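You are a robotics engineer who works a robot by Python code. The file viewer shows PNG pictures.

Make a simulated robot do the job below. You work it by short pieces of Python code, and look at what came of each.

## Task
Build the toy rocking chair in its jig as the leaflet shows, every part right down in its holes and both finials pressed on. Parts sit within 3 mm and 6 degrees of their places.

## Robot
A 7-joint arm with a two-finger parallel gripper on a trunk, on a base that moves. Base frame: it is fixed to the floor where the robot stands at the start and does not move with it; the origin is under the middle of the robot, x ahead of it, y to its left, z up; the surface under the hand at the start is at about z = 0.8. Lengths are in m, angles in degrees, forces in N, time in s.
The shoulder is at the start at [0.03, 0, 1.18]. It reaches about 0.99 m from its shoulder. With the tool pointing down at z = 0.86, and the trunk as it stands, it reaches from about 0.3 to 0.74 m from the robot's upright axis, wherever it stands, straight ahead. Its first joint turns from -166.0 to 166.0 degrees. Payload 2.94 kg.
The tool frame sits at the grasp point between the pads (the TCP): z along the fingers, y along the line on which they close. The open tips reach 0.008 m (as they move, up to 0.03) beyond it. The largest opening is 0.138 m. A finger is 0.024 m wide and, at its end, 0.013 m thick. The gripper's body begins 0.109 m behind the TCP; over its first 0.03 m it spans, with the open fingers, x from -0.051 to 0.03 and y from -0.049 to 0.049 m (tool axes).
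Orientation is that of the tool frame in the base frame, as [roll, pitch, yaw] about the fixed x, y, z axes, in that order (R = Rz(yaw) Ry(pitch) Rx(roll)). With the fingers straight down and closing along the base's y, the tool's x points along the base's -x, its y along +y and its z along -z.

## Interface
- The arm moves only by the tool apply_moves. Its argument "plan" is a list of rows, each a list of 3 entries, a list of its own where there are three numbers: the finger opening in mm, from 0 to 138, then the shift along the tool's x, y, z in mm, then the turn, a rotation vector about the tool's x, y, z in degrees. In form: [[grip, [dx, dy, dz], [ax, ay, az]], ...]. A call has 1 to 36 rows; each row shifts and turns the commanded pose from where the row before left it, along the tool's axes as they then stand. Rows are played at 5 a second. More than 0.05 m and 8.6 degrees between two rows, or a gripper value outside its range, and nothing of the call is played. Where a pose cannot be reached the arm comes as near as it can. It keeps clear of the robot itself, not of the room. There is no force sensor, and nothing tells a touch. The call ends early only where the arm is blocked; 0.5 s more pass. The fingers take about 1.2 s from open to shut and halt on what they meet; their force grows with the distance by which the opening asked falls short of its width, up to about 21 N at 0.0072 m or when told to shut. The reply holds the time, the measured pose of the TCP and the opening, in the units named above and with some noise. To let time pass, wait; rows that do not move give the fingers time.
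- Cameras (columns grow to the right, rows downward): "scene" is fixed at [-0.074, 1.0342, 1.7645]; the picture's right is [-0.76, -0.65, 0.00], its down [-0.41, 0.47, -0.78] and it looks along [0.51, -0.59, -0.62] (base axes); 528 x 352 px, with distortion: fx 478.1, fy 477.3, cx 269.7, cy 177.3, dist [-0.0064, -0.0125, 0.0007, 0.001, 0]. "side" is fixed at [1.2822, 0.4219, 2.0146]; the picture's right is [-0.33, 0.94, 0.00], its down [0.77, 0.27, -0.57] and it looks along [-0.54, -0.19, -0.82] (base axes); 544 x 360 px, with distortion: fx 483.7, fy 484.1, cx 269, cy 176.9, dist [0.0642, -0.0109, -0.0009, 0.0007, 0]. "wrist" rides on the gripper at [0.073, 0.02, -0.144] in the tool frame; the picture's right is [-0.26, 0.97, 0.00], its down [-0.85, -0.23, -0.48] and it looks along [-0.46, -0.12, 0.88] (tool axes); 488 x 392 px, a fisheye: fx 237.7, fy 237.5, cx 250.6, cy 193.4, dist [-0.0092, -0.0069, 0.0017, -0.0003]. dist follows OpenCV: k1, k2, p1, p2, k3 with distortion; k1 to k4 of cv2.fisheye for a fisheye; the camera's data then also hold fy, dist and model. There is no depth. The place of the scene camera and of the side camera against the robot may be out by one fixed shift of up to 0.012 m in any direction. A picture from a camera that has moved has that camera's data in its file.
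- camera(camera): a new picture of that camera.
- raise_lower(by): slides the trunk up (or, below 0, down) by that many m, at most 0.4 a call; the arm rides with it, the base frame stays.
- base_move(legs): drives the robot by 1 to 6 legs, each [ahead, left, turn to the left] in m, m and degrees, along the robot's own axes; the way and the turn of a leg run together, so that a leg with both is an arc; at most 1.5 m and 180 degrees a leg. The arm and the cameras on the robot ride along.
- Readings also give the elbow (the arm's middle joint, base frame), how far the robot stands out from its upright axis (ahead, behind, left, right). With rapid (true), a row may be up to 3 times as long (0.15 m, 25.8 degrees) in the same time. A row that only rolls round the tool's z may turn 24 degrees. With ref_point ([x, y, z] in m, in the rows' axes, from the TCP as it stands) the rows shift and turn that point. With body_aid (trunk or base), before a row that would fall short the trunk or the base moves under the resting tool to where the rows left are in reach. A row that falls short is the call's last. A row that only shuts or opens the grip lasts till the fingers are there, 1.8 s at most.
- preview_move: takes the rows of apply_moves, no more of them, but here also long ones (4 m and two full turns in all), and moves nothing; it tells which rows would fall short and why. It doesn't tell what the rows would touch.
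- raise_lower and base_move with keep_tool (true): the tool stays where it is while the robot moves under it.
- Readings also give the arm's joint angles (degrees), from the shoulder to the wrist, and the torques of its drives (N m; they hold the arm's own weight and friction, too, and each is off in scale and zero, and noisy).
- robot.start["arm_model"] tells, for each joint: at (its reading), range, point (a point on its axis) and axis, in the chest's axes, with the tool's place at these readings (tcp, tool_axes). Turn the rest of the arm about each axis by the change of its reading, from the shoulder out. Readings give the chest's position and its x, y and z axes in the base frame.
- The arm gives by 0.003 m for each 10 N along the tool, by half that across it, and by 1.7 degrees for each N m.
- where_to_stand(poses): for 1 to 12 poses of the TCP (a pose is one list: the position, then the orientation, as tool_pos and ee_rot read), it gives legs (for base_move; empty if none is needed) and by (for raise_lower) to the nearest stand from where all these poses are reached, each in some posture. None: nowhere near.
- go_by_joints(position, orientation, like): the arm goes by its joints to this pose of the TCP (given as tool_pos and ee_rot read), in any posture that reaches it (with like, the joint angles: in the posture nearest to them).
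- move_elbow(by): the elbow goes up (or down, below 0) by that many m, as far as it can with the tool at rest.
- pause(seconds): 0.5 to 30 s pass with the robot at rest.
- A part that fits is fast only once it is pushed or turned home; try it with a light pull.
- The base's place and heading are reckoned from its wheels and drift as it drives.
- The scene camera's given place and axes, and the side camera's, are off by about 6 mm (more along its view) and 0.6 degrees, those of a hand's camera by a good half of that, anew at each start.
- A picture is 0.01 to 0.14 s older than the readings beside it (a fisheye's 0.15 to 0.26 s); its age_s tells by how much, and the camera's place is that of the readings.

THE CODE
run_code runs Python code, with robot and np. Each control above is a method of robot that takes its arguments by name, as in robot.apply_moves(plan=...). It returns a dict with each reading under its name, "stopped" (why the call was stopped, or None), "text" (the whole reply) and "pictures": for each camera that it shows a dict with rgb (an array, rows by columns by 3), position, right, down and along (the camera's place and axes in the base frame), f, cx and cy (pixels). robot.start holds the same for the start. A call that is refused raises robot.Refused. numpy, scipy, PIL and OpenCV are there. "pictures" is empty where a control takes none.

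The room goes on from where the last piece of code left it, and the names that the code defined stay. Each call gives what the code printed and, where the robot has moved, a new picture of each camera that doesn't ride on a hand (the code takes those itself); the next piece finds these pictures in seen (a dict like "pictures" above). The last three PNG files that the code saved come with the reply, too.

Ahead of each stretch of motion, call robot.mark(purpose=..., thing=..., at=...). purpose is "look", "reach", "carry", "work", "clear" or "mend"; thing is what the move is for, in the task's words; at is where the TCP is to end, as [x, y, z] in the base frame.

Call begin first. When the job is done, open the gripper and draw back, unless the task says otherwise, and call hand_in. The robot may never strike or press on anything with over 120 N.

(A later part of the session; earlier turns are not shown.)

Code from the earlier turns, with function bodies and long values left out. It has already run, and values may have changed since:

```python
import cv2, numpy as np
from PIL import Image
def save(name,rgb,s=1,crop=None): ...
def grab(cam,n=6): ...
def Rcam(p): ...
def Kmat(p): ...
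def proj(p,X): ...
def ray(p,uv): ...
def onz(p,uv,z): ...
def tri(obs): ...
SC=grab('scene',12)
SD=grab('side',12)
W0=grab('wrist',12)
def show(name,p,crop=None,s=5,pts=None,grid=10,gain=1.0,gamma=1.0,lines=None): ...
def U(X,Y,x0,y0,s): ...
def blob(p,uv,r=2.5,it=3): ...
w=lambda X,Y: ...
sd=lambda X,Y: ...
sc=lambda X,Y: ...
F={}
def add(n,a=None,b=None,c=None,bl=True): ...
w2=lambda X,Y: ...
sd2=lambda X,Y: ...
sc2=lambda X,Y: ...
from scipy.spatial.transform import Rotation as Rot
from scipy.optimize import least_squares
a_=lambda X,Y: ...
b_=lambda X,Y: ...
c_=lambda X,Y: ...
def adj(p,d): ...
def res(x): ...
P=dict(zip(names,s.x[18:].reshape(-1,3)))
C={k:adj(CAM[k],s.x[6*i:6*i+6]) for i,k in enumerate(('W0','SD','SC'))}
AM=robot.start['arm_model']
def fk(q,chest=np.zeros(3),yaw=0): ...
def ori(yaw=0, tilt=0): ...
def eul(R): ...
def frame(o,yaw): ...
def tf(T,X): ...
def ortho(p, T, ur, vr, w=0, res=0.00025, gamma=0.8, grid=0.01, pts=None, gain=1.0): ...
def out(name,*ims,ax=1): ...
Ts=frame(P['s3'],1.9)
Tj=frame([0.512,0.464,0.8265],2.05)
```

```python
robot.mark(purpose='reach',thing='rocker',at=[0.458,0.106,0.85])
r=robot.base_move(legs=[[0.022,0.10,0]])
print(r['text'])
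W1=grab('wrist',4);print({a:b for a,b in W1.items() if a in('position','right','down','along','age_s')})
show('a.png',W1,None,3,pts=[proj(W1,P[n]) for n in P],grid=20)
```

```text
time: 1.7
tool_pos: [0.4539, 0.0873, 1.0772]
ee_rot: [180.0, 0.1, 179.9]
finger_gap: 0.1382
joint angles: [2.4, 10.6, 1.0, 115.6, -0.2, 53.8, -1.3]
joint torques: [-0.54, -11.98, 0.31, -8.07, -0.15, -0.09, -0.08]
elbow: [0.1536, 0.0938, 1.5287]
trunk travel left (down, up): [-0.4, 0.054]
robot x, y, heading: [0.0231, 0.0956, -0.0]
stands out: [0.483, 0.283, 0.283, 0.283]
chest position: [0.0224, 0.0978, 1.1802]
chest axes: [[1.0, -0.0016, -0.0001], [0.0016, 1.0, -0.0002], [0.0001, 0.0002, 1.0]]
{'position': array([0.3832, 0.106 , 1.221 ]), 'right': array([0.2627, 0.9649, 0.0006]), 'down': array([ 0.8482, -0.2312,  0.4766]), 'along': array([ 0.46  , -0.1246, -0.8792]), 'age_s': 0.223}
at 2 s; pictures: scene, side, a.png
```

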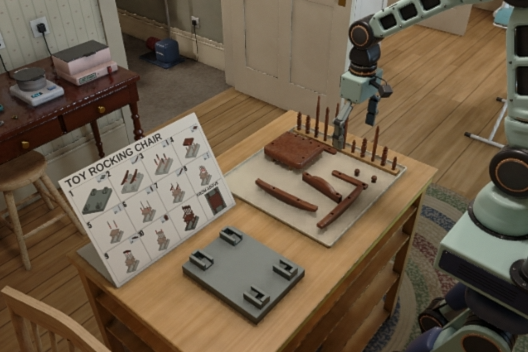

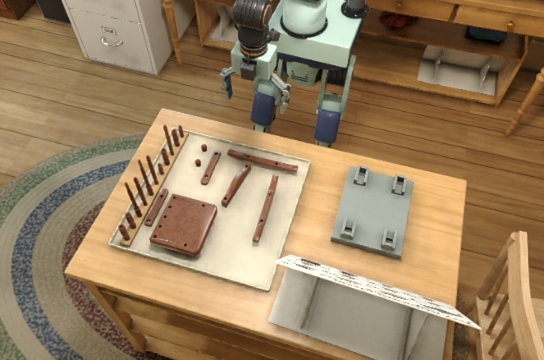

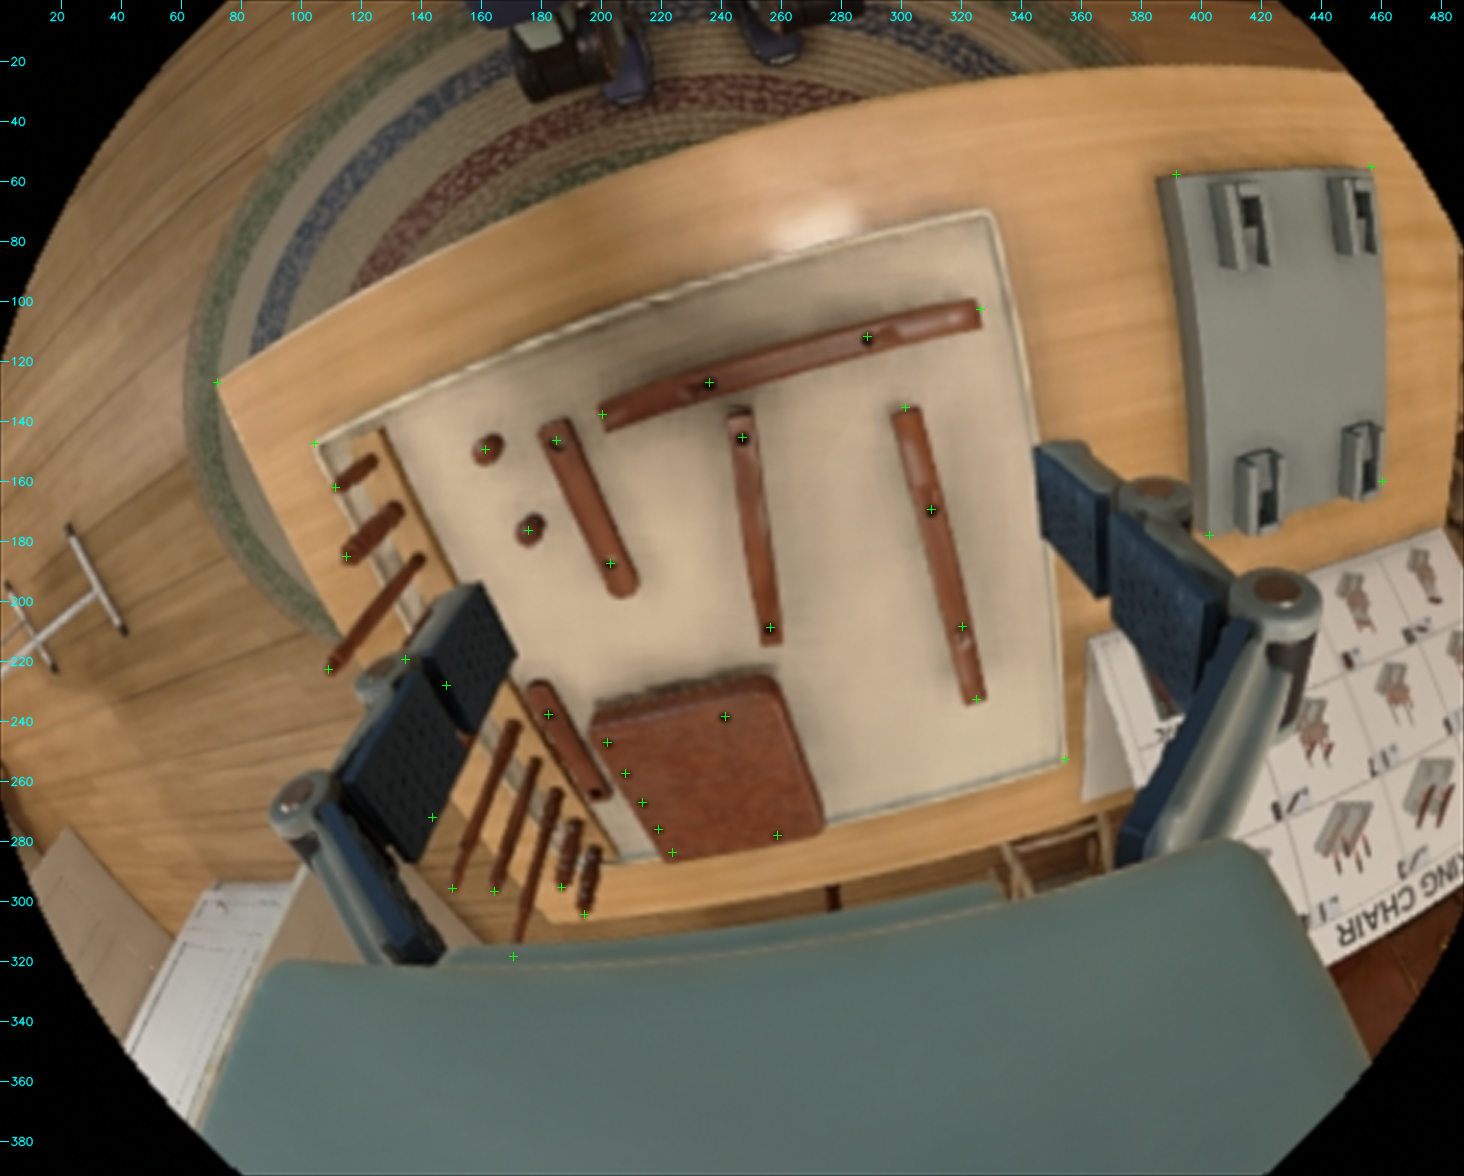

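```python
print(r['joint angles'],r['tool_pos'],r['chest position'],r['ee_rot'])
def pose(p,yaw=0,tilt=0):
    T=np.eye(4);T[:3,:3]=ori(yaw,tilt);T[:3,3]=p;return T
def mk(R,p):
    T=np.eye(4);T[:3,:3]=R;T[:3,3]=p;return T
def fkT(r):
    A=np.array(r['chest axes']).T;U_,_,V_=np.linalg.svd(A);A=U_@V_
    p,R,_,_=fk(r['joint angles']);return mk(A@R,A@p+np.array(r['chest position']))
def readT(r): return mk(Rot.from_euler('xyz',r['ee_rot'],degrees=True).as_matrix(),r['tool_pos'])
A_=np.array(r['chest axes']).T;U_,_,V_=np.linalg.svd(A_);A_=U_@V_
Rt=np.array(AM['tool_axes']).T;U_,_,V_=np.linalg.svd(Rt);Rt=U_@V_
class S: pass
S.cmd=mk(A_@Rt,A_@np.array(AM['tcp'])+np.array(r['chest position']));S.grip=138.;S.r=r;S.log=[]
def prof(t,D,ramp):
    ramp=min(ramp,D/2);t=np.clip(t,0,D);v=1/(D-ramp)
    f=lambda x:v*(x/2-ramp/(2*np.pi)*np.sin(np.pi*x/ramp))
    return np.where(t<ramp,f(t),np.where(t>D-ramp,1-f(D-t),v*(ramp/2+t-ramp)))
def path(keys,T0=None,g0=None,k=1.0):
    # keys: dicts T, g (grip), v (m/s), ov (s of overlap with the leg before), ref (pivot, tool frame)
    T0=S.cmd if T0 is None else T0; g0=S.grip if g0 is None else g0
    segs=[];T=T0;g=g0;t=0
    for K in keys:
        Tn=K.get('T',T);gn=K.get('g',g)
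        dp=Tn[:3,3]-T[:3,3];rv=Rot.from_matrix(Tn[:3,:3]@T[:3,:3].T).as_rotvec()
        ramp=K.get('ramp',0.5)
        D=max(np.linalg.norm(dp)/K.get('v',0.22),np.degrees(np.linalg.norm(rv))/K.get('w',39),K.get('D',0))*k+ramp
        t0=max(0,t-K.get('ov',0.0)) if segs else 0
        segs.append((t0,D,ramp,dp,rv,gn-g));t=max(t,t0+D);T=Tn;g=gn
    n=max(1,int(np.ceil(t/0.2-1e-6)));ts=np.arange(1,n+1)*t/n;Ts=[];gs=[]
    for tt in ts:
        p=T0[:3,3].copy();R=T0[:3,:3];g=g0
        for t0,D,ramp,dp,rv,dg in segs:
            s=float(prof(tt-t0,D,ramp));p=p+dp*s;R=Rot.from_rotvec(rv*s).as_matrix()@R;g+=dg*s
        Ts.append(mk(R,p));gs.append(g)
    rows=[];T=T0
    for Tn,g in zip(Ts,gs):
        d=T[:3,:3].T@(Tn[:3,3]-T[:3,3])*1000;a=np.degrees(Rot.from_matrix(T[:3,:3].T@Tn[:3,:3]).as_rotvec())
        rows.append([float(np.clip(round(g,2),0,138)),[float(x) for x in d],[float(x) for x in a]]);T=Tn
    if max(np.linalg.norm(x[1]) for x in rows)>49.5 or max(np.linalg.norm(x[2]) for x in rows)>8.5: return path(keys,T0,g0,k*1.04)
    return rows,Ts
def dT(A,B):
    return np.r_[(A[:3,3]-B[:3,3])*1000,np.degrees(Rot.from_matrix(A[:3,:3]@B[:3,:3].T).as_rotvec())]
def rep(r):
    print('t',r['time'],'stop',r['stopped'],'gap',r['finger_gap'],'cmd',S.cmd[:3,3],'read-cmd',np.round(dT(readT(r),S.cmd),2),'fk-cmd',np.round(dT(fkT(r),S.cmd),2))
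    print('   q',r['joint angles'],'tau',r['joint torques'],'chest',r['chest position'])
def prev(keys):
    rows,Ts=path(keys);print(len(rows),'rows',robot.preview_move(plan=rows[:36])['text']);return rows,Ts
def go(keys,quiet=False):
    rows,Ts=path(keys)
    for i in range(0,len(rows),36):
        r=robot.apply_moves(plan=rows[i:i+36]);S.r=r
        S.cmd=Ts[min(i+36,len(rows))-1];S.grip=rows[min(i+36,len(rows))-1][0];S.log.append((S.cmd.copy(),{k:v for k,v in r.items() if k!='pictures'}))
        if r['stopped'] or np.linalg.norm(dT(readT(r),S.cmd)[:3])>12:
            print(r['text']);raise RuntimeError('stopped')
    if not quiet: rep(r)
    return r
def grip(g):
    r=robot.apply_moves(plan=[[float(g),[0,0,0],[0,0,0]]]);S.grip=float(g);S.r=r;S.log.append((S.cmd.copy(),{k:v for k,v in r.items() if k!='pictures'}));rep(r);return r
V={}
def look(name,n=4):
    p=grab('wrist',n);p.pop('all');p['cmd']=S.cmd.copy();p['read']=readT(S.r);p['fk']=fkT(S.r);p['gap']=S.r['finger_gap'];V[name]=p;return p
W1['cmd']=S.cmd.copy();W1['read']=readT(r);W1['fk']=fkT(r);V['W1']=W1
cA=(P['rA1']+P['rA2'])/2;print(cA,np.degrees(np.arctan2(*(P['rA2']-P['rA1'])[[1,0]])))
keys=[dict(T=pose([cA[0],cA[1],0.91],-88,0),g=46)]
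prev(keys)
```

```text
[2.4, 10.6, 1.0, 115.6, -0.2, 53.8, -1.3] [0.4539, 0.0873, 1.0772] [0.0224, 0.0978, 1.1802] [180.0, 0.1, 179.9]
[0.4582 0.1059 0.8303] 92.08745949361327
14 rows every row is in reach
at 2 s; pictures: scene, side
```

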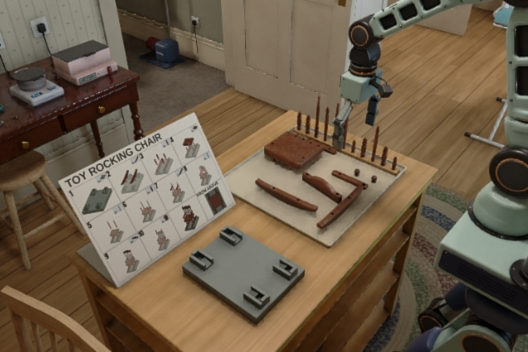

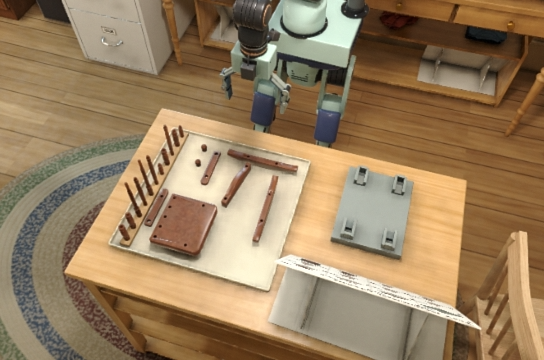

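```python
robot.mark(purpose='reach',thing='rocker',at=[0.458,0.106,0.845])
r=go(keys);print(r['text'])
W2=look('W2')
show('a.png',W2,None,3,pts=[proj(W2,P[n]) for n in P],grid=20)
```

```text
t 4.9 stop None gap 0.0469 cmd [0.4582 0.1059 0.91  ] read-cmd [-0.26 -0.64 -2.1  -0.01  0.2  -0.1 ] fk-cmd [-0.27  0.08 -1.6   0.01  0.24 -0.24]
   q [-12.3, 31.1, -12.9, 121.5, 13.8, 29.0, 77.2] tau [0.01, -14.09, -0.78, -5.88, -0.17, -0.06, -0.18] chest [0.0224, 0.0981, 1.1802]
time: 4.9
tool_pos: [0.4579, 0.1053, 0.9079]
ee_rot: [-179.8, 0.0, 91.9]
finger_gap: 0.0469
joint angles: [-12.3, 31.1, -12.9, 121.5, 13.8, 29.0, 77.2]
joint torques: [0.01, -14.09, -0.78, -5.88, -0.17, -0.06, -0.18]
elbow: [0.2596, 0.1391, 1.4728]
joints allow a turn about the tool's z of: [140.0, -320.0]
trunk travel left (down, up): [-0.4, 0.054]
robot x, y, heading: [0.0232, 0.096, -0.0]
stands out: [0.485, 0.283, 0.283, 0.283]
chest position: [0.0224, 0.0981, 1.1802]
chest axes: [[1.0, -0.0016, 0.0], [0.0016, 1.0, -0.0001], [0.0, 0.0001, 1.0]]
at 5 s; pictures: scene, side, a.png
```

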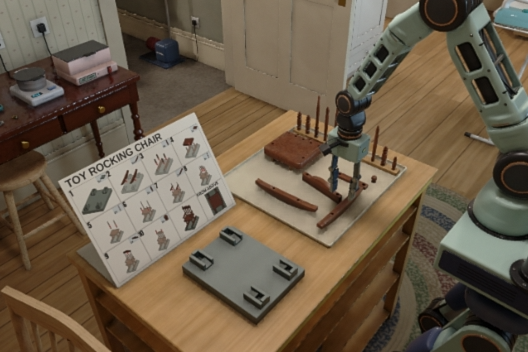

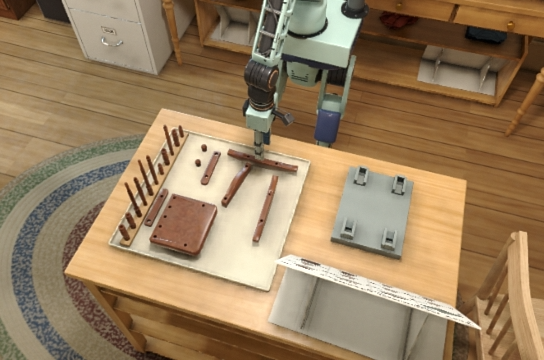

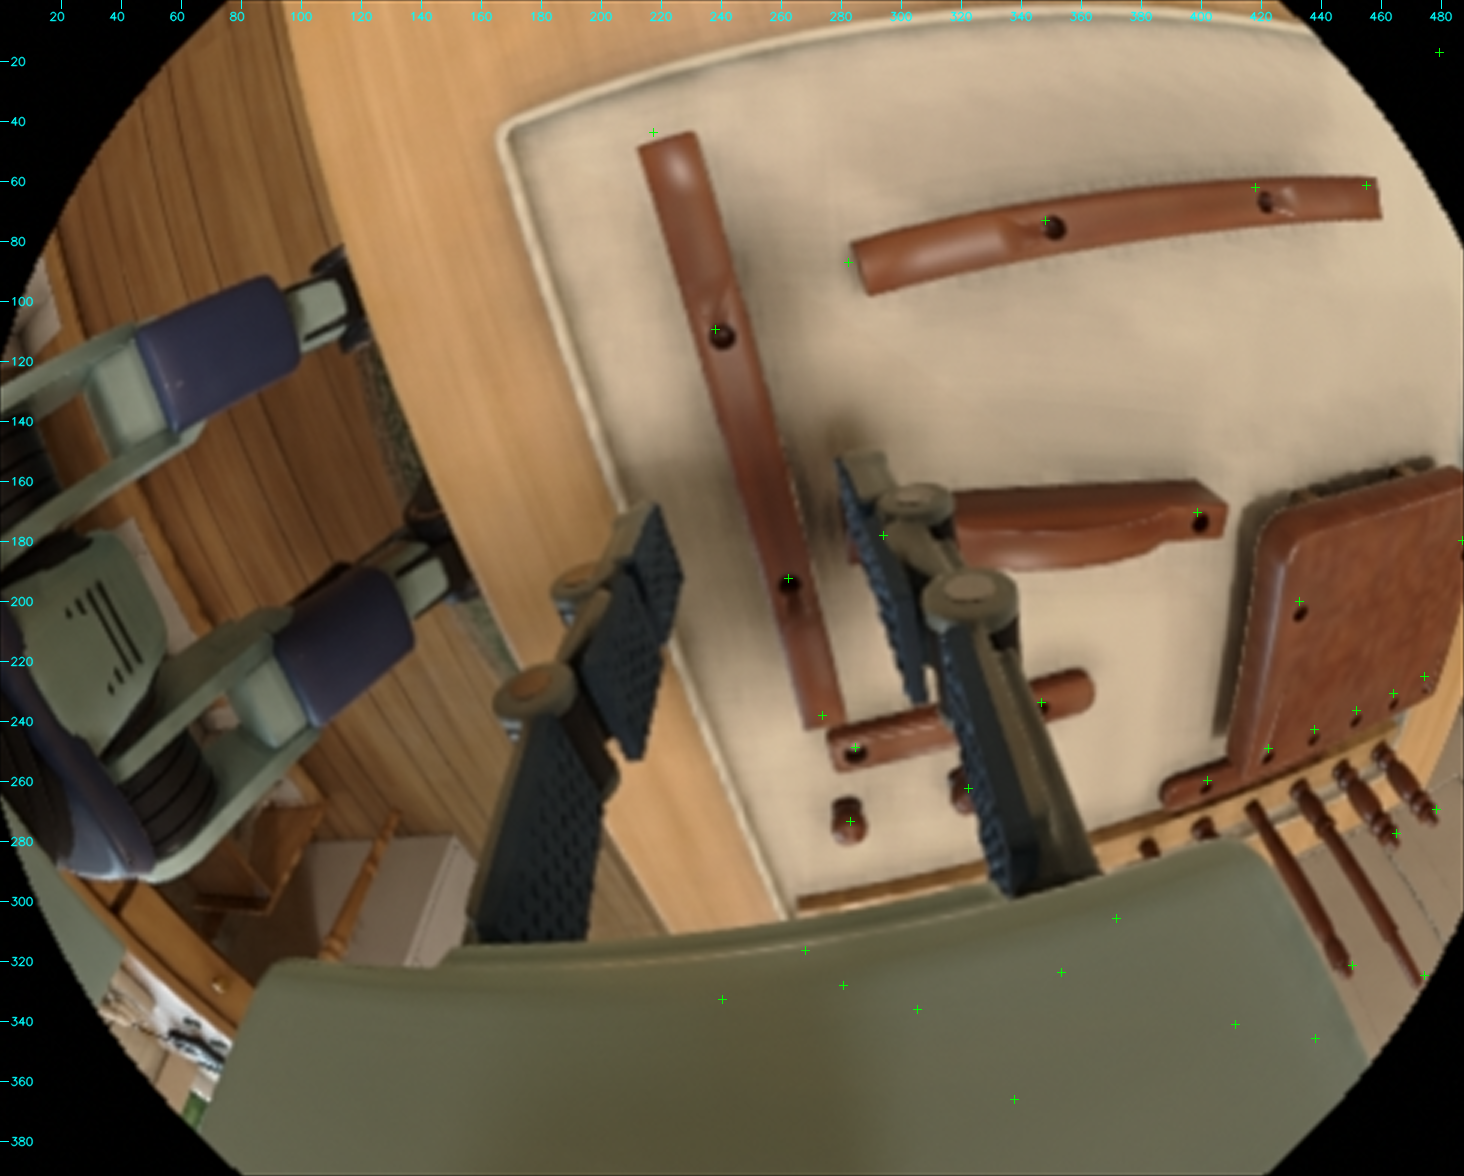

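```python
def camT(p): return mk(Rcam(p).T,p['position'])
def withT(p,T):
    q=dict(p);q['position']=T[:3,3].copy();q['right']=T[:3,0];q['down']=T[:3,1];q['along']=T[:3,2];return q
W0['read']=readT(robot.start);W0['fk']=fkT(robot.start);W0['cmd']=W0['fk'];V['W0']=W0
for k,p in V.items():
    H=np.linalg.inv(p['read'])@camT(p);print(k,H[:3,3],Rot.from_matrix(H[:3,:3]).as_euler('xyz',degrees=True))
H0=mk(Rot.from_matrix([(np.linalg.inv(p['read'])@camT(p))[:3,:3] for p in V.values()]).mean().as_matrix(),[0.073,0.02,-0.144])
def samp(p,X,ch=0):
    q=proj(p,X).astype(np.float32);g=p['frgb'] if 'frgb' in p else p['rgb'].astype(np.float32)
    g=np.ascontiguousarray(g[:,:,ch] if isinstance(ch,int) else g@np.array(ch,np.float32),np.float32)
    sh=q.shape[:-1];q=q.reshape(-1,q.shape[-2],2) if q.ndim>2 else q[None]
    return cv2.remap(g,q[...,0],q[...,1],cv2.INTER_CUBIC,borderMode=cv2.BORDER_REPLICATE).reshape(sh)
def circ(p,X,rad=0.004,rng=0.003,R=np.eye(3),sign=1):
    # best circle (darker inside) in the plane through X; returns point, pixel, score
    a=np.linspace(0,2*np.pi,36,endpoint=False);D=np.stack([np.cos(a),np.sin(a),0*a],1)@R.T
    X=np.array(X,float);d=max(0.0005,0.7*np.linalg.norm(X-p['position'])/p['f'])
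    for rg,n in ((rng,17),(rng/6,9),(rng/24,7)):
        k=np.linspace(-rg,rg,n);c=np.stack(np.meshgrid(k,k,[0.]),-1).reshape(-1,3)@R.T+X
        o=samp(p,c[:,None]+D*(rad+d));i=samp(p,c[:,None]+D*(rad-d))
        g=sign*(o-i);sc_=np.mean(np.sign(g)*np.sqrt(np.abs(g)),1);X=c[np.argmax(sc_)]
    return X,proj(p,X),sc_.max()
# hole radius
X=onz(W2,np.array([722,335])/3-0.33,0.8302)
for rad in (0.003,0.0035,0.004,0.0045,0.005): print(rad,circ(W2,X,rad))
out('a.png',ortho(W2,frame(X,0),(-0.015,0.015),(-0.015,0.015),res=0.00006,grid=0.002),ortho(W2,frame(onz(W2,np.array([1054,227])/3-0.33,0.8302),0),(-0.015,0.015),(-0.015,0.015),res=0.00006,grid=0.002),ortho(W2,frame(onz(W2,np.array([1200,522])/3-0.33,0.8302),0),(-0.015,0.015),(-0.015,0.015),res=0.00006,grid=0.002))
show('b.png',W2,(150,130,380,320),6,gamma=0.7)
```

```text
W1 [ 0.0705  0.0186 -0.1439] [-28.365    0.0102 105.1282]
W2 [ 0.0739  0.0201 -0.1461] [-28.417    0.0018 105.1708]
W0 [ 0.0735  0.0203 -0.1461] [-28.3074  -0.0666 105.1467]
0.003 (array([0.4583, 0.1463, 0.8302]), array([241.2668, 114.0814]), np.float32(5.0775023))
0.0035 (array([0.4579, 0.1486, 0.8302]), array([240.1951, 111.858 ]), np.float32(6.4270935))
0.004 (array([0.458 , 0.1487, 0.8302]), array([240.3033, 111.7436]), np.float32(7.3237476))
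0.0045 (array([0.458 , 0.1486, 0.8302]), array([240.2815, 111.8374]), np.float32(7.083333))
0.005 (array([0.4581, 0.1488, 0.8302]), array([240.379 , 111.6812]), np.float32(5.869708))
at 5 s; pictures: a.png, b.png
```

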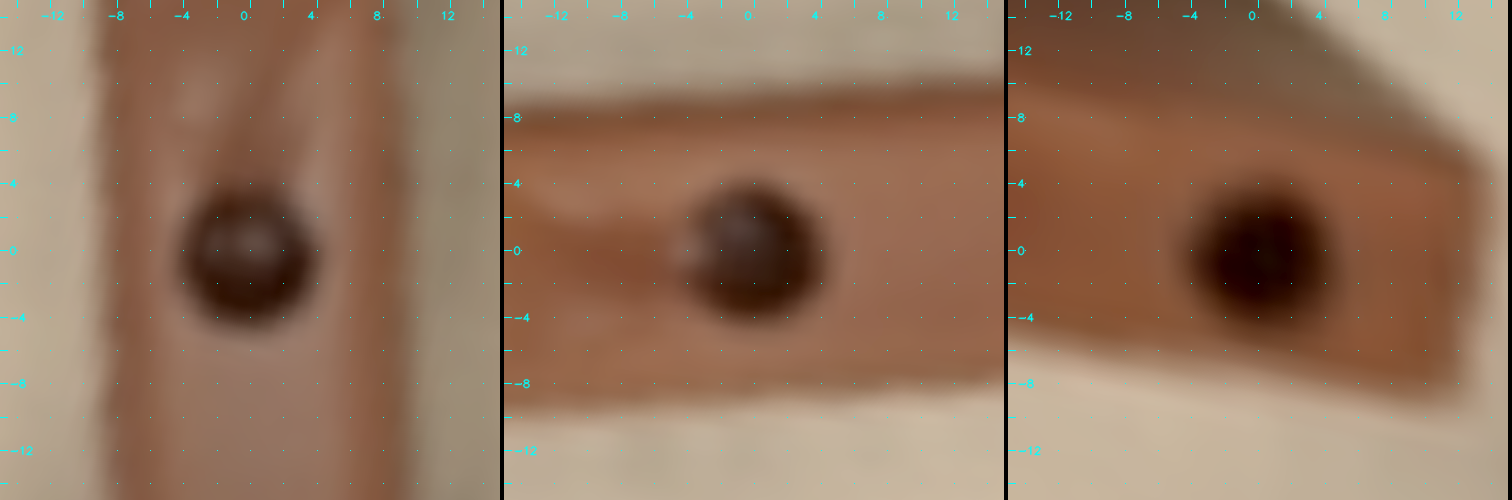

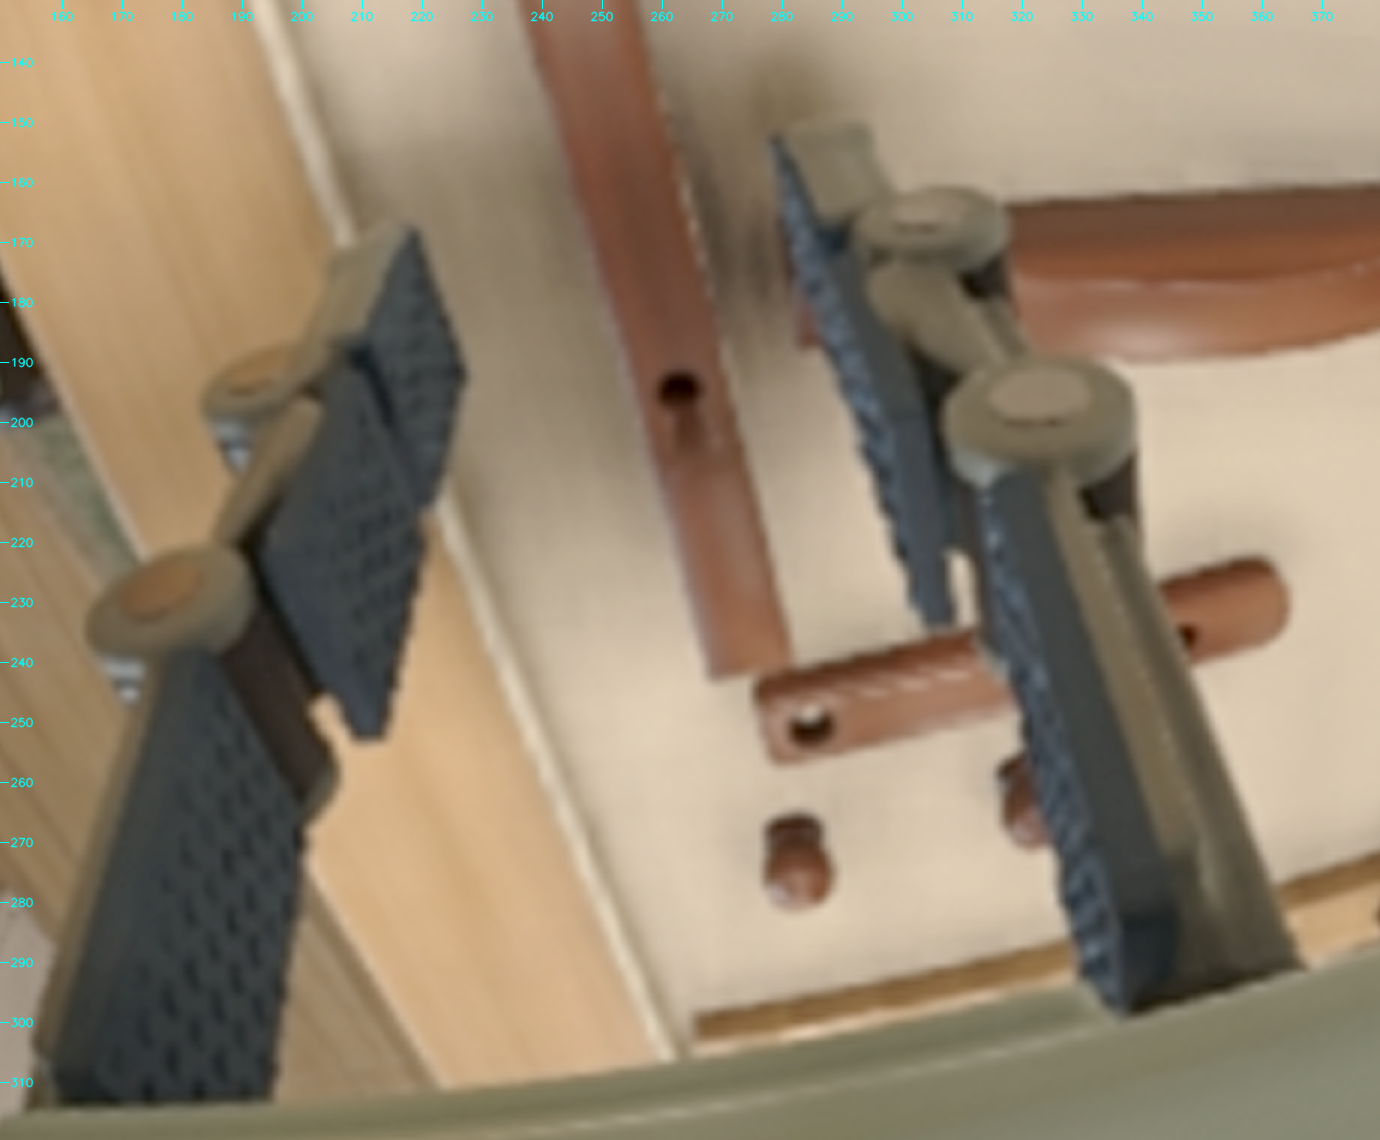

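```python
def ex(T,d):  # world-side small motion about the pose's origin
    return mk(Rot.from_rotvec(d[3:]).as_matrix()@T[:3,:3],T[:3,3]+d[:3])
def lg(A,B): return np.r_[A[:3,3]-B[:3,3],Rot.from_matrix(A[:3,:3]@B[:3,:3].T).as_rotvec()]
def toolprior(p):
    Tc=camT(p)@np.linalg.inv(H0)
    return ex(p['read'],0.35*lg(Tc,p['read'])*[1,1,1,1.4,1.4,1.4]+0.25*lg(p['fk'],p['read']))
OBS=[]  # (view, point, uv, sigma)
for n,o in F.items():
    hole=n[0] in 'ras' and 'e' not in n and n!='a1b'
    for k,u in o.items():
        if n!='s5' or k!='SC': OBS.append((k,n,u,0.2 if hole else 0.8))
u3=lambda X,Y:U(X,Y,0,0,3)
def obs_hole(v,n,uv=None,rad=0.0041,rng=0.002,sg=0.2,cam=None,R=np.eye(3)):
    c=cam or C.get(v,V[v]);X=P[n] if uv is None else onz(c,uv,P[n][2])
    X,u,s_=circ(c,X,rad,rng,R);OBS.append((v,n,u,sg));return u,s_
for n in ('rA1','rA2','rB1','rB2','rail1','rail2','a2s','s1','s2','s3','s4','s6','s7'):
    OBS.append(('W1',n,blob(W1,proj(W1,P[n])+[0,0.7]),0.25))
for n,u in dict(rA2=(722,335),rA1=(789,583),rB1=(1054,227),rB2=(1266,201),rail2=(1200,522),s6=(1300,612),s1=(1267,757),s2=(1313,739),s3=(1355,720),s4=(1393,704)).items():
    print(n,obs_hole('W2',n,u3(*u),sg=0.2 if n[0]=='r' else 0.4))
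print(obs_hole('W2','a1b',u3(855,753),rad=0.0062,sg=0.6))
g6=lambda X,Y:U(X,Y,150,130,6)
TOBS=[('W0',w(128,520),(0.012,-1)),('W0',w(187,641),(-0.012,-1)),('W0',w(1047,296),(0.012,1)),('W0',w(1061,444),(-0.012,1)),
      ('W2',g6(412,227),(0.012,-1)),('W2',g6(467,375),(-0.012,-1)),('W2',g6(772,134),(0.012,1))]
V['W0']['gap']=0.1382;V['W1']['gap']=0.1382
FIX={'SD':SD,'SC':SC}
from scipy.sparse import lil_matrix
B=dict(he=np.zeros(6),SD=np.zeros(6),SC=np.zeros(6),sh=np.zeros(3))
def BA(verbose=True,extra=None):
    vs=[v for v in V if any(o[0]==v for o in OBS)];ns=sorted({o[1] for o in OBS});tv=sorted({o[0] for o in TOBS})
    idx={};n=0
    for k,m in [('he',6),('SD',6),('SC',6),('sh',3)]+[(('v',v),6) for v in vs]+[(('p',q),3) for q in ns]+[(('e',v),1) for v in tv]:
        idx[k]=slice(n,n+m);n+=m
    x0=np.zeros(n)
    for k,s_ in idx.items():
        x0[s_]=B[k] if k in B else (P[k[1]] if k[0]=='p' else (0.02 if k[0]=='e' else 0))
        if k[0]=='p': x0[s_]=P[k[1]]
    pri={v:toolprior(V[v]) for v in vs}
    by={}
    for v,q,u,sg in OBS: by.setdefault(v,[]).append((q,u,sg))
    by={v:(np.array([np.arange(n)[idx[('p',q)]] for q,_,_ in L]),np.array([u for _,u,_ in L]),np.array([s_ for _,_,s_ in L])[:,None]) for v,L in by.items()}
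    def cams(x):
        H=ex(H0,x[idx['he']]);c={k:withT(FIX[k],ex(camT(FIX[k]),x[idx[k]])) for k in FIX};Ts={}
        for v in vs:
            T=ex(pri[v],x[idx[('v',v)]])
            if v=='W0': s_=x[idx['sh']];T=frame([s_[0],s_[1],0],np.degrees(s_[2]))@T
            c[v]=withT(V[v],T@H);Ts[v]=T
        return c,H,Ts
    def f(x):
        c,H,Ts=cams(x);r=[]
        for v,(I,u,sg) in by.items(): r.append(((proj(c[v],x[I])-u)/sg).ravel())
        ch=withT(W0,H)
        for v,u,(xx,s_) in TOBS: r.append((proj(ch,[xx,s_*V[v]['gap']/2,x[idx[('e',v)]][0]])-u)/0.8)
        r.append(x[idx['he']]/np.r_[[0.0025]*3,[np.radians(0.3)]*3])
        for k in FIX: r.append(x[idx[k]]/np.r_[[0.007]*3,[np.radians(0.5)]*3])
        r.append(x[idx['sh']]/[0.003,0.003,0.004])
        for v in vs: r.append(x[idx[('v',v)]]/np.r_[[0.0006]*3,[np.radians(0.1)]*3])
        if extra: r.append(extra(lambda q:x[idx[('p',q)]]))
        return np.concatenate(r)
    s=least_squares(f,x0,loss='soft_l1',f_scale=1.5,x_scale=0.001,max_nfev=40)
    x=s.x
    for k,s_ in idx.items():
        if k[0]=='p': P[k[1]]=x[s_].copy()
        else: B[k]=x[s_].copy()
    c,H,Ts=cams(x);C.update(c);S.H=H
    for v in vs: V[v]['T']=Ts[v]
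    if verbose:
        sc_=[1000]*3+[57.3]*3
        cov=np.linalg.pinv(s.jac.T@s.jac);sd_=np.sqrt(np.diag(cov))
        print('cost',round(s.cost,1),'he',np.round(B['he']*sc_,2),'+-',np.round(sd_[:6]*sc_,2),'sh',np.round(B['sh']*[1000,1000,57.3],2))
        print('SD',np.round(B['SD']*sc_,2),'SC',np.round(B['SC']*sc_,2),'e',{v:round(B[('e',v)][0]*1000,1) for v in tv})
        for v in vs[-verbose:] if verbose is not True else vs: print(v,'dev',np.round(B[('v',v)]*sc_,2),'T-cmd',np.round(dT(Ts[v],V[v]['cmd']),2))
        for v,q,u,sg in OBS:
            e=proj(c[v],P[q])-u
            if np.linalg.norm(e)>3*sg: print('  off',v,q,np.round(e,2))
BA()
ch=withT(W0,S.H)
for v,u,(xx,s_) in TOBS: print(v,proj(ch,[xx,s_*V[v]['gap']/2,B[('e',v)][0]])-u)
for n in P: print(n,P[n])
```

```text
rA2 (array([240.2098, 111.8064]), np.float32(7.3605337))
rA1 (array([262.7649, 194.6286]), np.float32(5.619132))
rB1 (array([351.1452,  75.5985]), np.float32(7.3013983))
rB2 (array([421.2596,  66.9761]), np.float32(6.569656))
rail2 (array([399.8231, 174.0858]), np.float32(7.2399836))
s6 (array([433.1192, 204.1304]), np.float32(6.7963557))
s1 (array([422.3057, 252.1958]), np.float32(6.1251416))
s2 (array([437.4854, 246.0963]), np.float32(5.686941))
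s3 (array([451.5023, 239.9568]), np.float32(5.8847375))
s4 (array([464.0531, 234.2772]), np.float32(5.812497))
(array([284.9479, 251.5595]), np.float32(6.0126615))
cost 38.2 he [ 0.25 -0.55 -0.23  0.3  -0.15 -0.18] +- [0.6  0.57 2.36 0.13 0.14 0.18] sh [-0.86  0.6  -0.11]
SD [-1.   -4.84 -0.74  0.03 -0.33 -0.17] SC [ 1.5  -6.98 -0.74 -0.03  0.11  0.21] e {'W0': np.float64(6.3), 'W2': np.float64(28.3)}
W1 dev [-0.4  -0.17 -0.02 -0.    0.02 -0.15] T-cmd [-0.17 -0.08  0.06  0.03 -0.06 -0.15]
W2 dev [ 0.44  0.23 -0.1  -0.03  0.01  0.41] T-cmd [ 0.19  0.02 -1.32 -0.06  0.22  0.26]
W0 dev [-0.03  0.02  0.13 -0.    0.01 -0.02] T-cmd [-0.69  0.04  0.85 -0.04 -0.03 -0.13]
W0 [-0.2983 -0.3698]
W0 [0.3054 0.8129]
W0 [-0.4481 -0.2834]
W0 [-0.3413  0.3738]
W2 [ 0.8418 -0.5511]
W2 [0.7175 0.6717]
W2 [-0.8585  0.4281]
rA1 [0.4596 0.0581 0.8317]
rA2 [0.4566 0.1486 0.8319]
rB1 [0.5675 0.1657 0.8319]
rB2 [0.6565 0.173  0.8323]
rail1 [0.4956 0.067  0.8318]
rail2 [0.6229 0.05   0.8317]
a1s [ 0.5587 -0.0399  0.8152]
a2s [ 0.6669 -0.1342  0.8136]
s1 [ 0.6776 -0.0827  0.8472]
s2 [ 0.7092 -0.0813  0.8473]
s3 [ 0.7415 -0.0803  0.8471]
s4 [ 0.7732 -0.0793  0.8473]
s5 [ 0.7836 -0.1011  0.7928]
s6 [0.6741 0.0052 0.8476]
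s7 [0.8025 0.0095 0.8474]
a1b [ 0.4706 -0.0442  0.8149]
j_nr [0.3902 0.3605 0.8274]
j_nl [0.3838 0.5508 0.8285]
j_fl [0.6326 0.5595 0.8284]
j_fr [0.6396 0.3698 0.8251]
tray_nr [ 0.4159 -0.217   0.8093]
tray_fl [0.8349 0.2553 0.808 ]
fin1 [ 0.4612 -0.0893  0.8172]
fin2 [ 0.5209 -0.0832  0.8173]
p0 [ 0.4417 -0.1742  0.863 ]
p1 [ 0.479  -0.1713  0.8864]
p2 [ 0.5176 -0.1713  0.9492]
p3 [ 0.5555 -0.1697  0.8854]
p4 [ 0.5938 -0.1675  0.8632]
p5 [ 0.6324 -0.1669  0.9491]
p6 [ 0.6695 -0.1649  0.9768]
p7 [ 0.7083 -0.164   0.949 ]
p8 [ 0.7461 -0.1626  0.9783]
p9 [ 0.7847 -0.162   0.8863]
p10 [ 0.8226 -0.1596  0.8871]
rAe1 [ 0.4605 -0.0056  0.8328]
rAe2 [0.4539 0.2137 0.835 ]
rBe1 [0.5011 0.1604 0.8336]
rBe2 [0.7213 0.1774 0.8333]
tab_nr [ 0.3402 -0.2942  0.7971]
at 5 s; pictures: none, as the robot has not moved
```

```python
OBS[:]=[o for o in OBS if o[1]!='s5'];P.pop('s5')
cA=(P['rA1']+P['rA2'])/2;yA=np.degrees(np.arctan2(*(P['rA2']-P['rA1'])[[1,0]]))-180
robot.mark(purpose='reach',thing='rocker',at=[cA[0],cA[1],0.843])
go([dict(T=pose([cA[0],cA[1],0.843],yA,0),g=34,v=0.12)])
grip(0)
W3=look('W3')
def camnow(p,T=None): return withT(p,(toolprior(p) if T is None else T)@S.H)
C['W3']=camnow(W3)
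show('a.png',W3,None,3,pts=[proj(C['W3'],P[n]) for n in P],grid=20)
```

```text
t 6.6 stop None gap 0.0341 cmd [0.4581 0.1033 0.843 ] read-cmd [-0.82 -0.4  -0.7   0.11 -0.2   0.02] fk-cmd [ 0.13 -0.38 -0.41  0.07 -0.16  0.08]
   q [-8.4, 40.4, -8.8, 120.8, 17.2, 19.8, 73.4] tau [-0.09, -15.24, -0.27, -4.61, -0.12, -0.05, -0.11] chest [0.0225, 0.098, 1.1802]
t 7.4 stop None gap 0.0178 cmd [0.4581 0.1033 0.843 ] read-cmd [-0.82 -0.2  -0.8   0.11 -0.2   0.02] fk-cmd [ 0.13 -0.38 -0.41  0.07 -0.16  0.08]
   q [-8.4, 40.4, -8.8, 120.8, 17.2, 19.8, 73.4] tau [-0.5, -15.2, -0.65, -5.1, -0.13, 0.07, -0.1] chest [0.0225, 0.098, 1.1802]
at 7 s; pictures: scene, side, a.png
```

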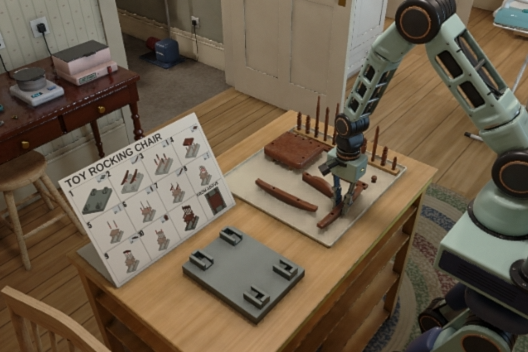

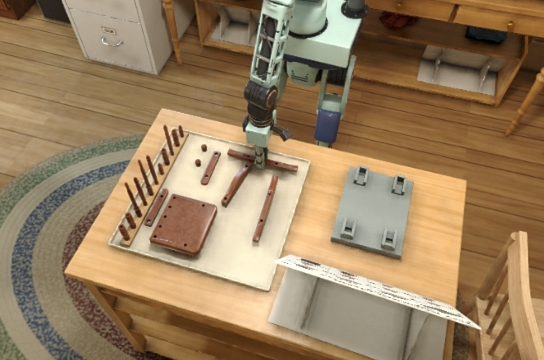

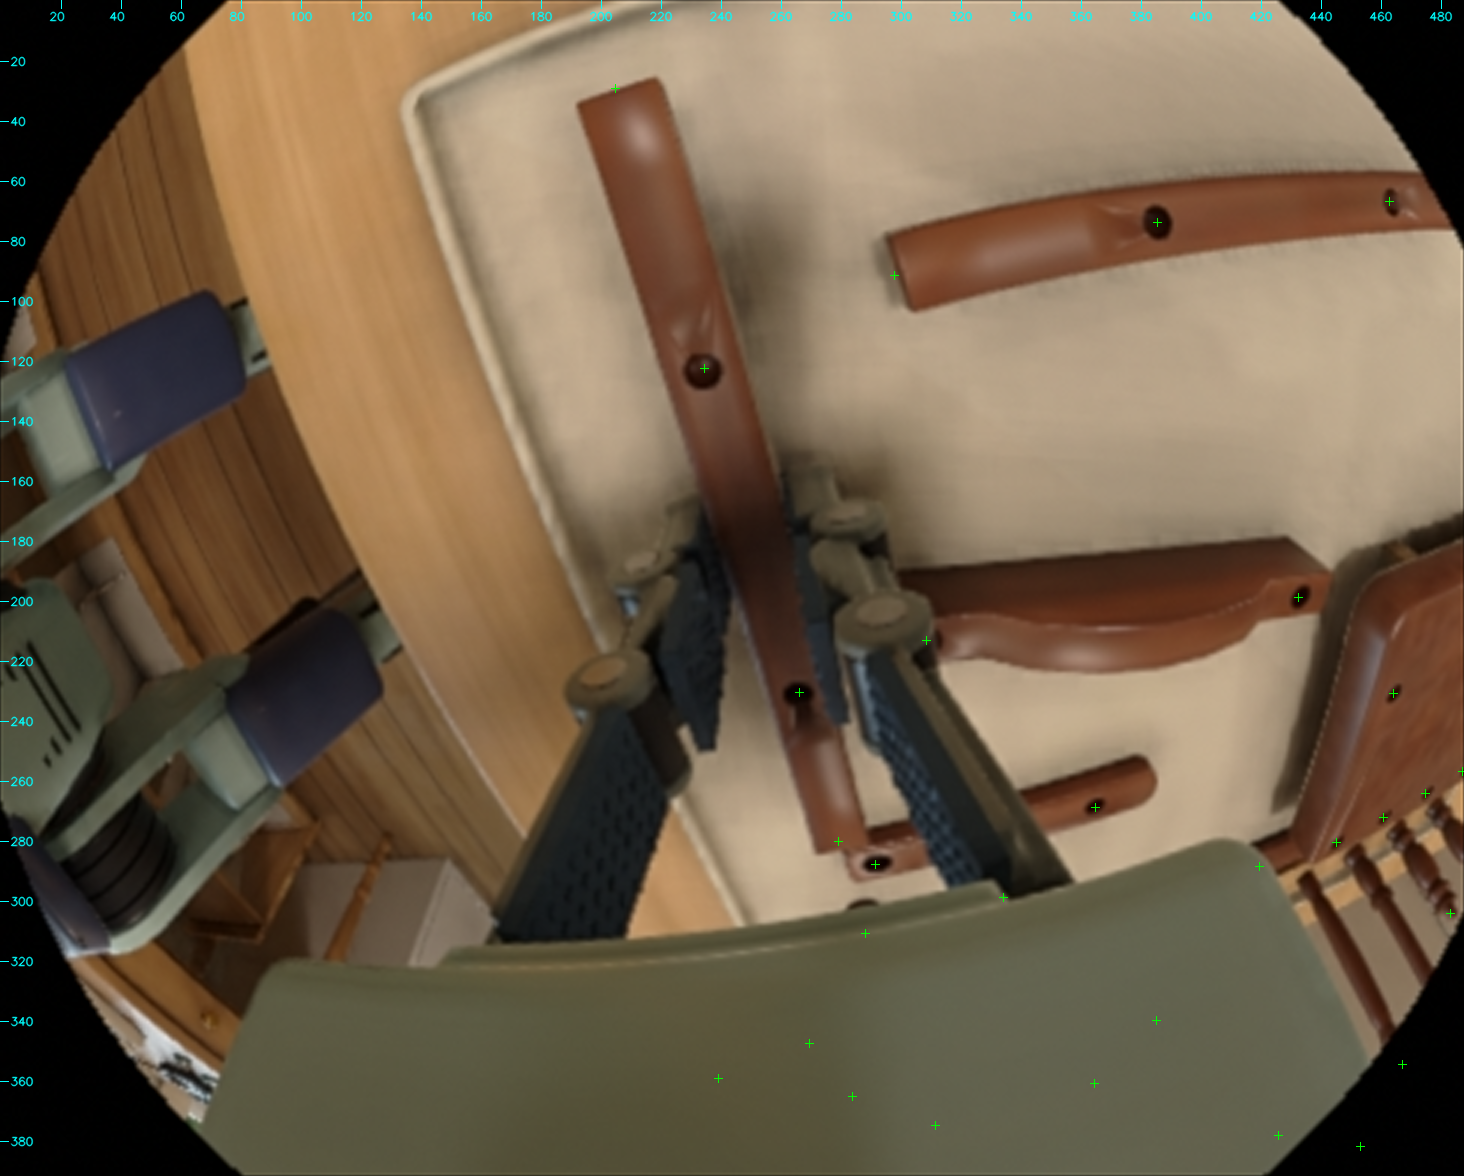

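```python
for n in ('rB1','rB2','rail2','a1s','s6'): print(n,obs_hole('W3',n,sg=0.25 if n[0]=='r' else 0.4)[0]-proj(C['W3'],P[n]))
# in-hand record of the rocker's holes
inh={n:np.linalg.inv(toolprior(W3))@np.r_[circ(C['W3'],P[n])[0],1] for n in ('rA1','rA2')};print(inh)
Tj=frame([0.5116,0.4602,0.828],2.05)
tgt=tf(Tj,[0,0.056,0])
robot.mark(purpose='carry',thing='rocker',at=[tgt[0],tgt[1],0.866])
go([dict(T=pose([cA[0],cA[1],0.94],yA,0),v=0.18),dict(T=pose([tgt[0],tgt[1],0.94],2.05,0),ov=0.55),dict(T=pose([tgt[0],tgt[1],0.905],2.05,0),v=0.1,ov=0.6)])
W4=look('W4');C['W4']=camnow(W4)
show('a.png',W4,None,3,pts=[proj(C['W4'],P[n]) for n in P],grid=20)
```

```text
rB1 [ 0.2081 -0.1246]
rB2 [0.7812 0.4232]
rail2 [0.7358 0.0124]
a1s [-0.0795 -0.3229]
s6 [0.4816 0.1684]
{'rA1': array([-0.0451, -0.0002,  0.0106,  1.    ]), 'rA2': array([ 0.0455, -0.0002,  0.0104,  1.    ])}
t 11.5 stop None gap 0.0178 cmd [0.5096 0.5162 0.905 ] read-cmd [ 0.    0.14  0.7   0.   -0.1  -0.15] fk-cmd [ 0.1  -1.42  1.48  0.04 -0.11 -0.04]
   q [-38.1, 55.6, 7.7, 70.6, -7.9, 54.2, 45.0] tau [-0.43, -21.03, 1.26, -8.4, -0.09, -0.02, -0.1] chest [0.022, 0.0973, 1.1798]
at 11 s; pictures: scene, side, a.png
```

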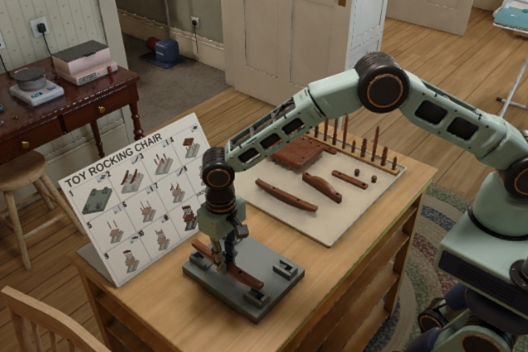

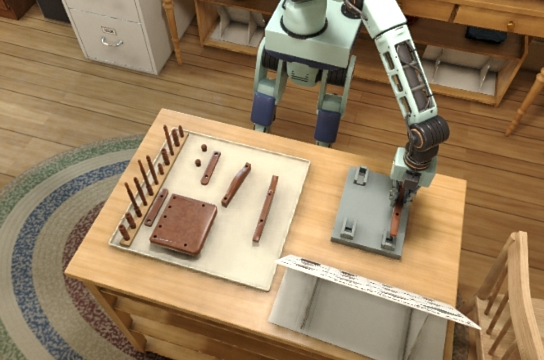

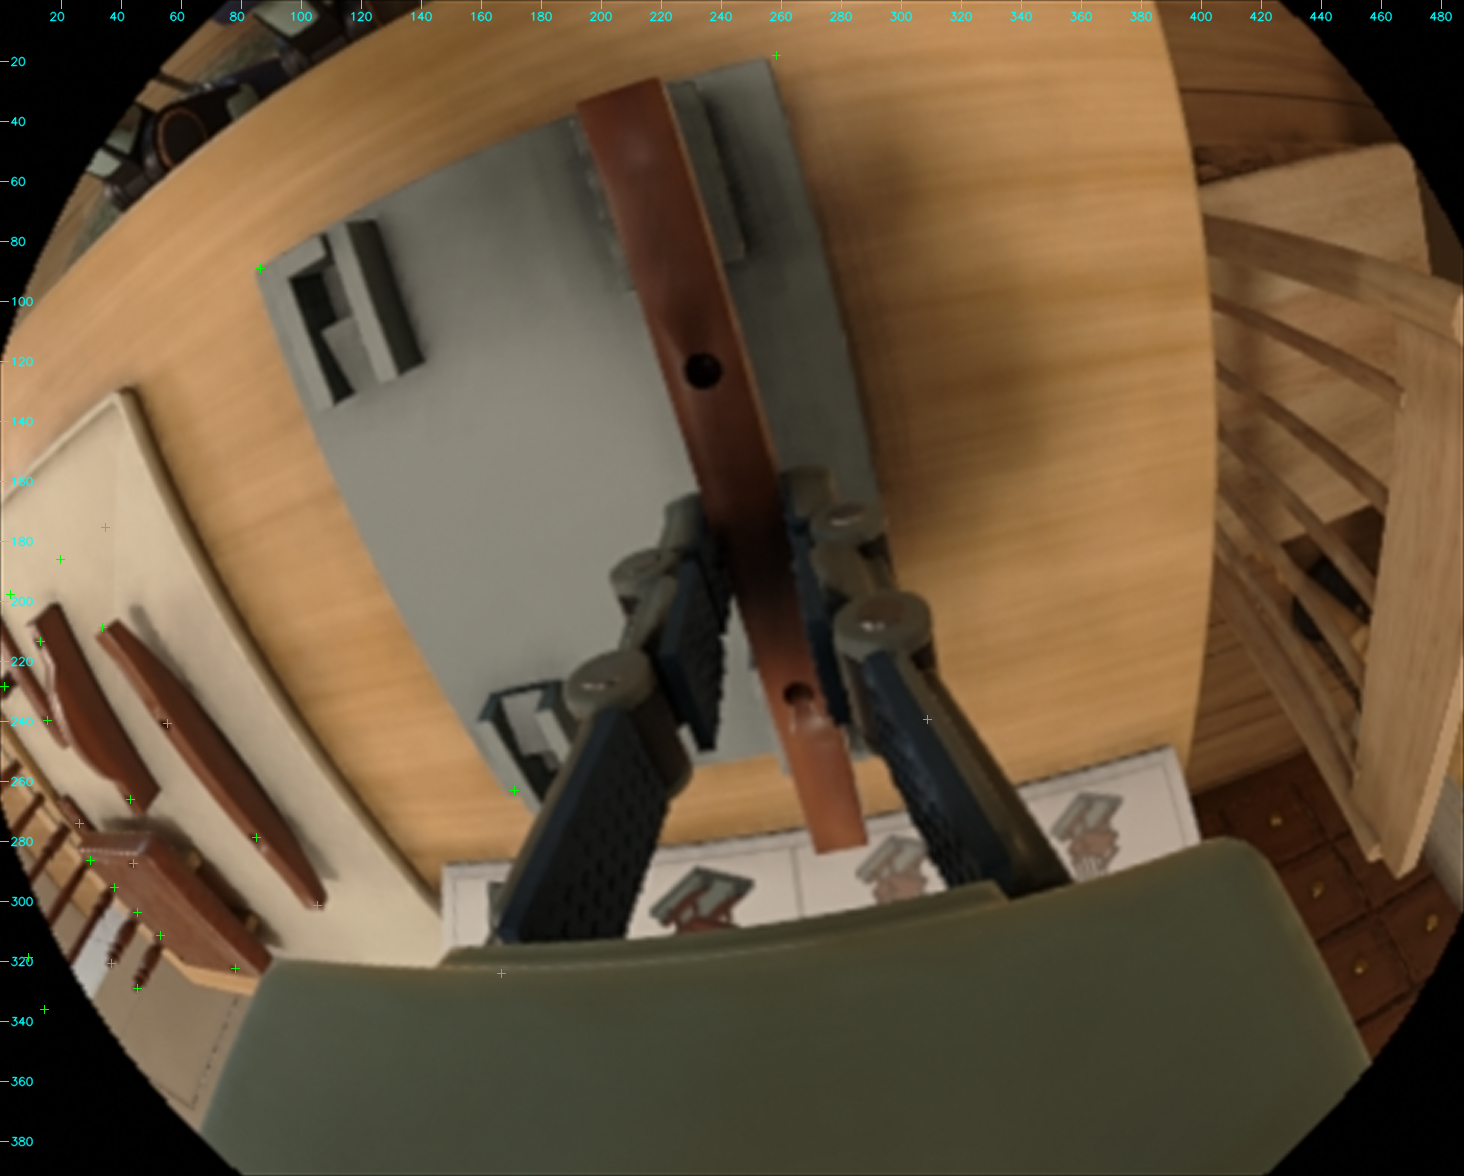

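```python
show('a.png',W4,(75,10,300,150),7,gamma=0.7,pts=[proj(C['W4'],P[n]) for n in P])
show('b.png',W1,(378,48,470,186),9,gamma=0.8,pts=[proj(C['W1'],P[n]) for n in P])
out('c.png',ortho(C['W4'],Tj,(-0.14,0.14),(-0.11,0.11),res=0.0003,gamma=0.7),ortho(C['W1'],Tj,(-0.14,0.14),(-0.11,0.11),res=0.0003))
```

```text
at 11 s; pictures: a.png, b.png, c.png
```

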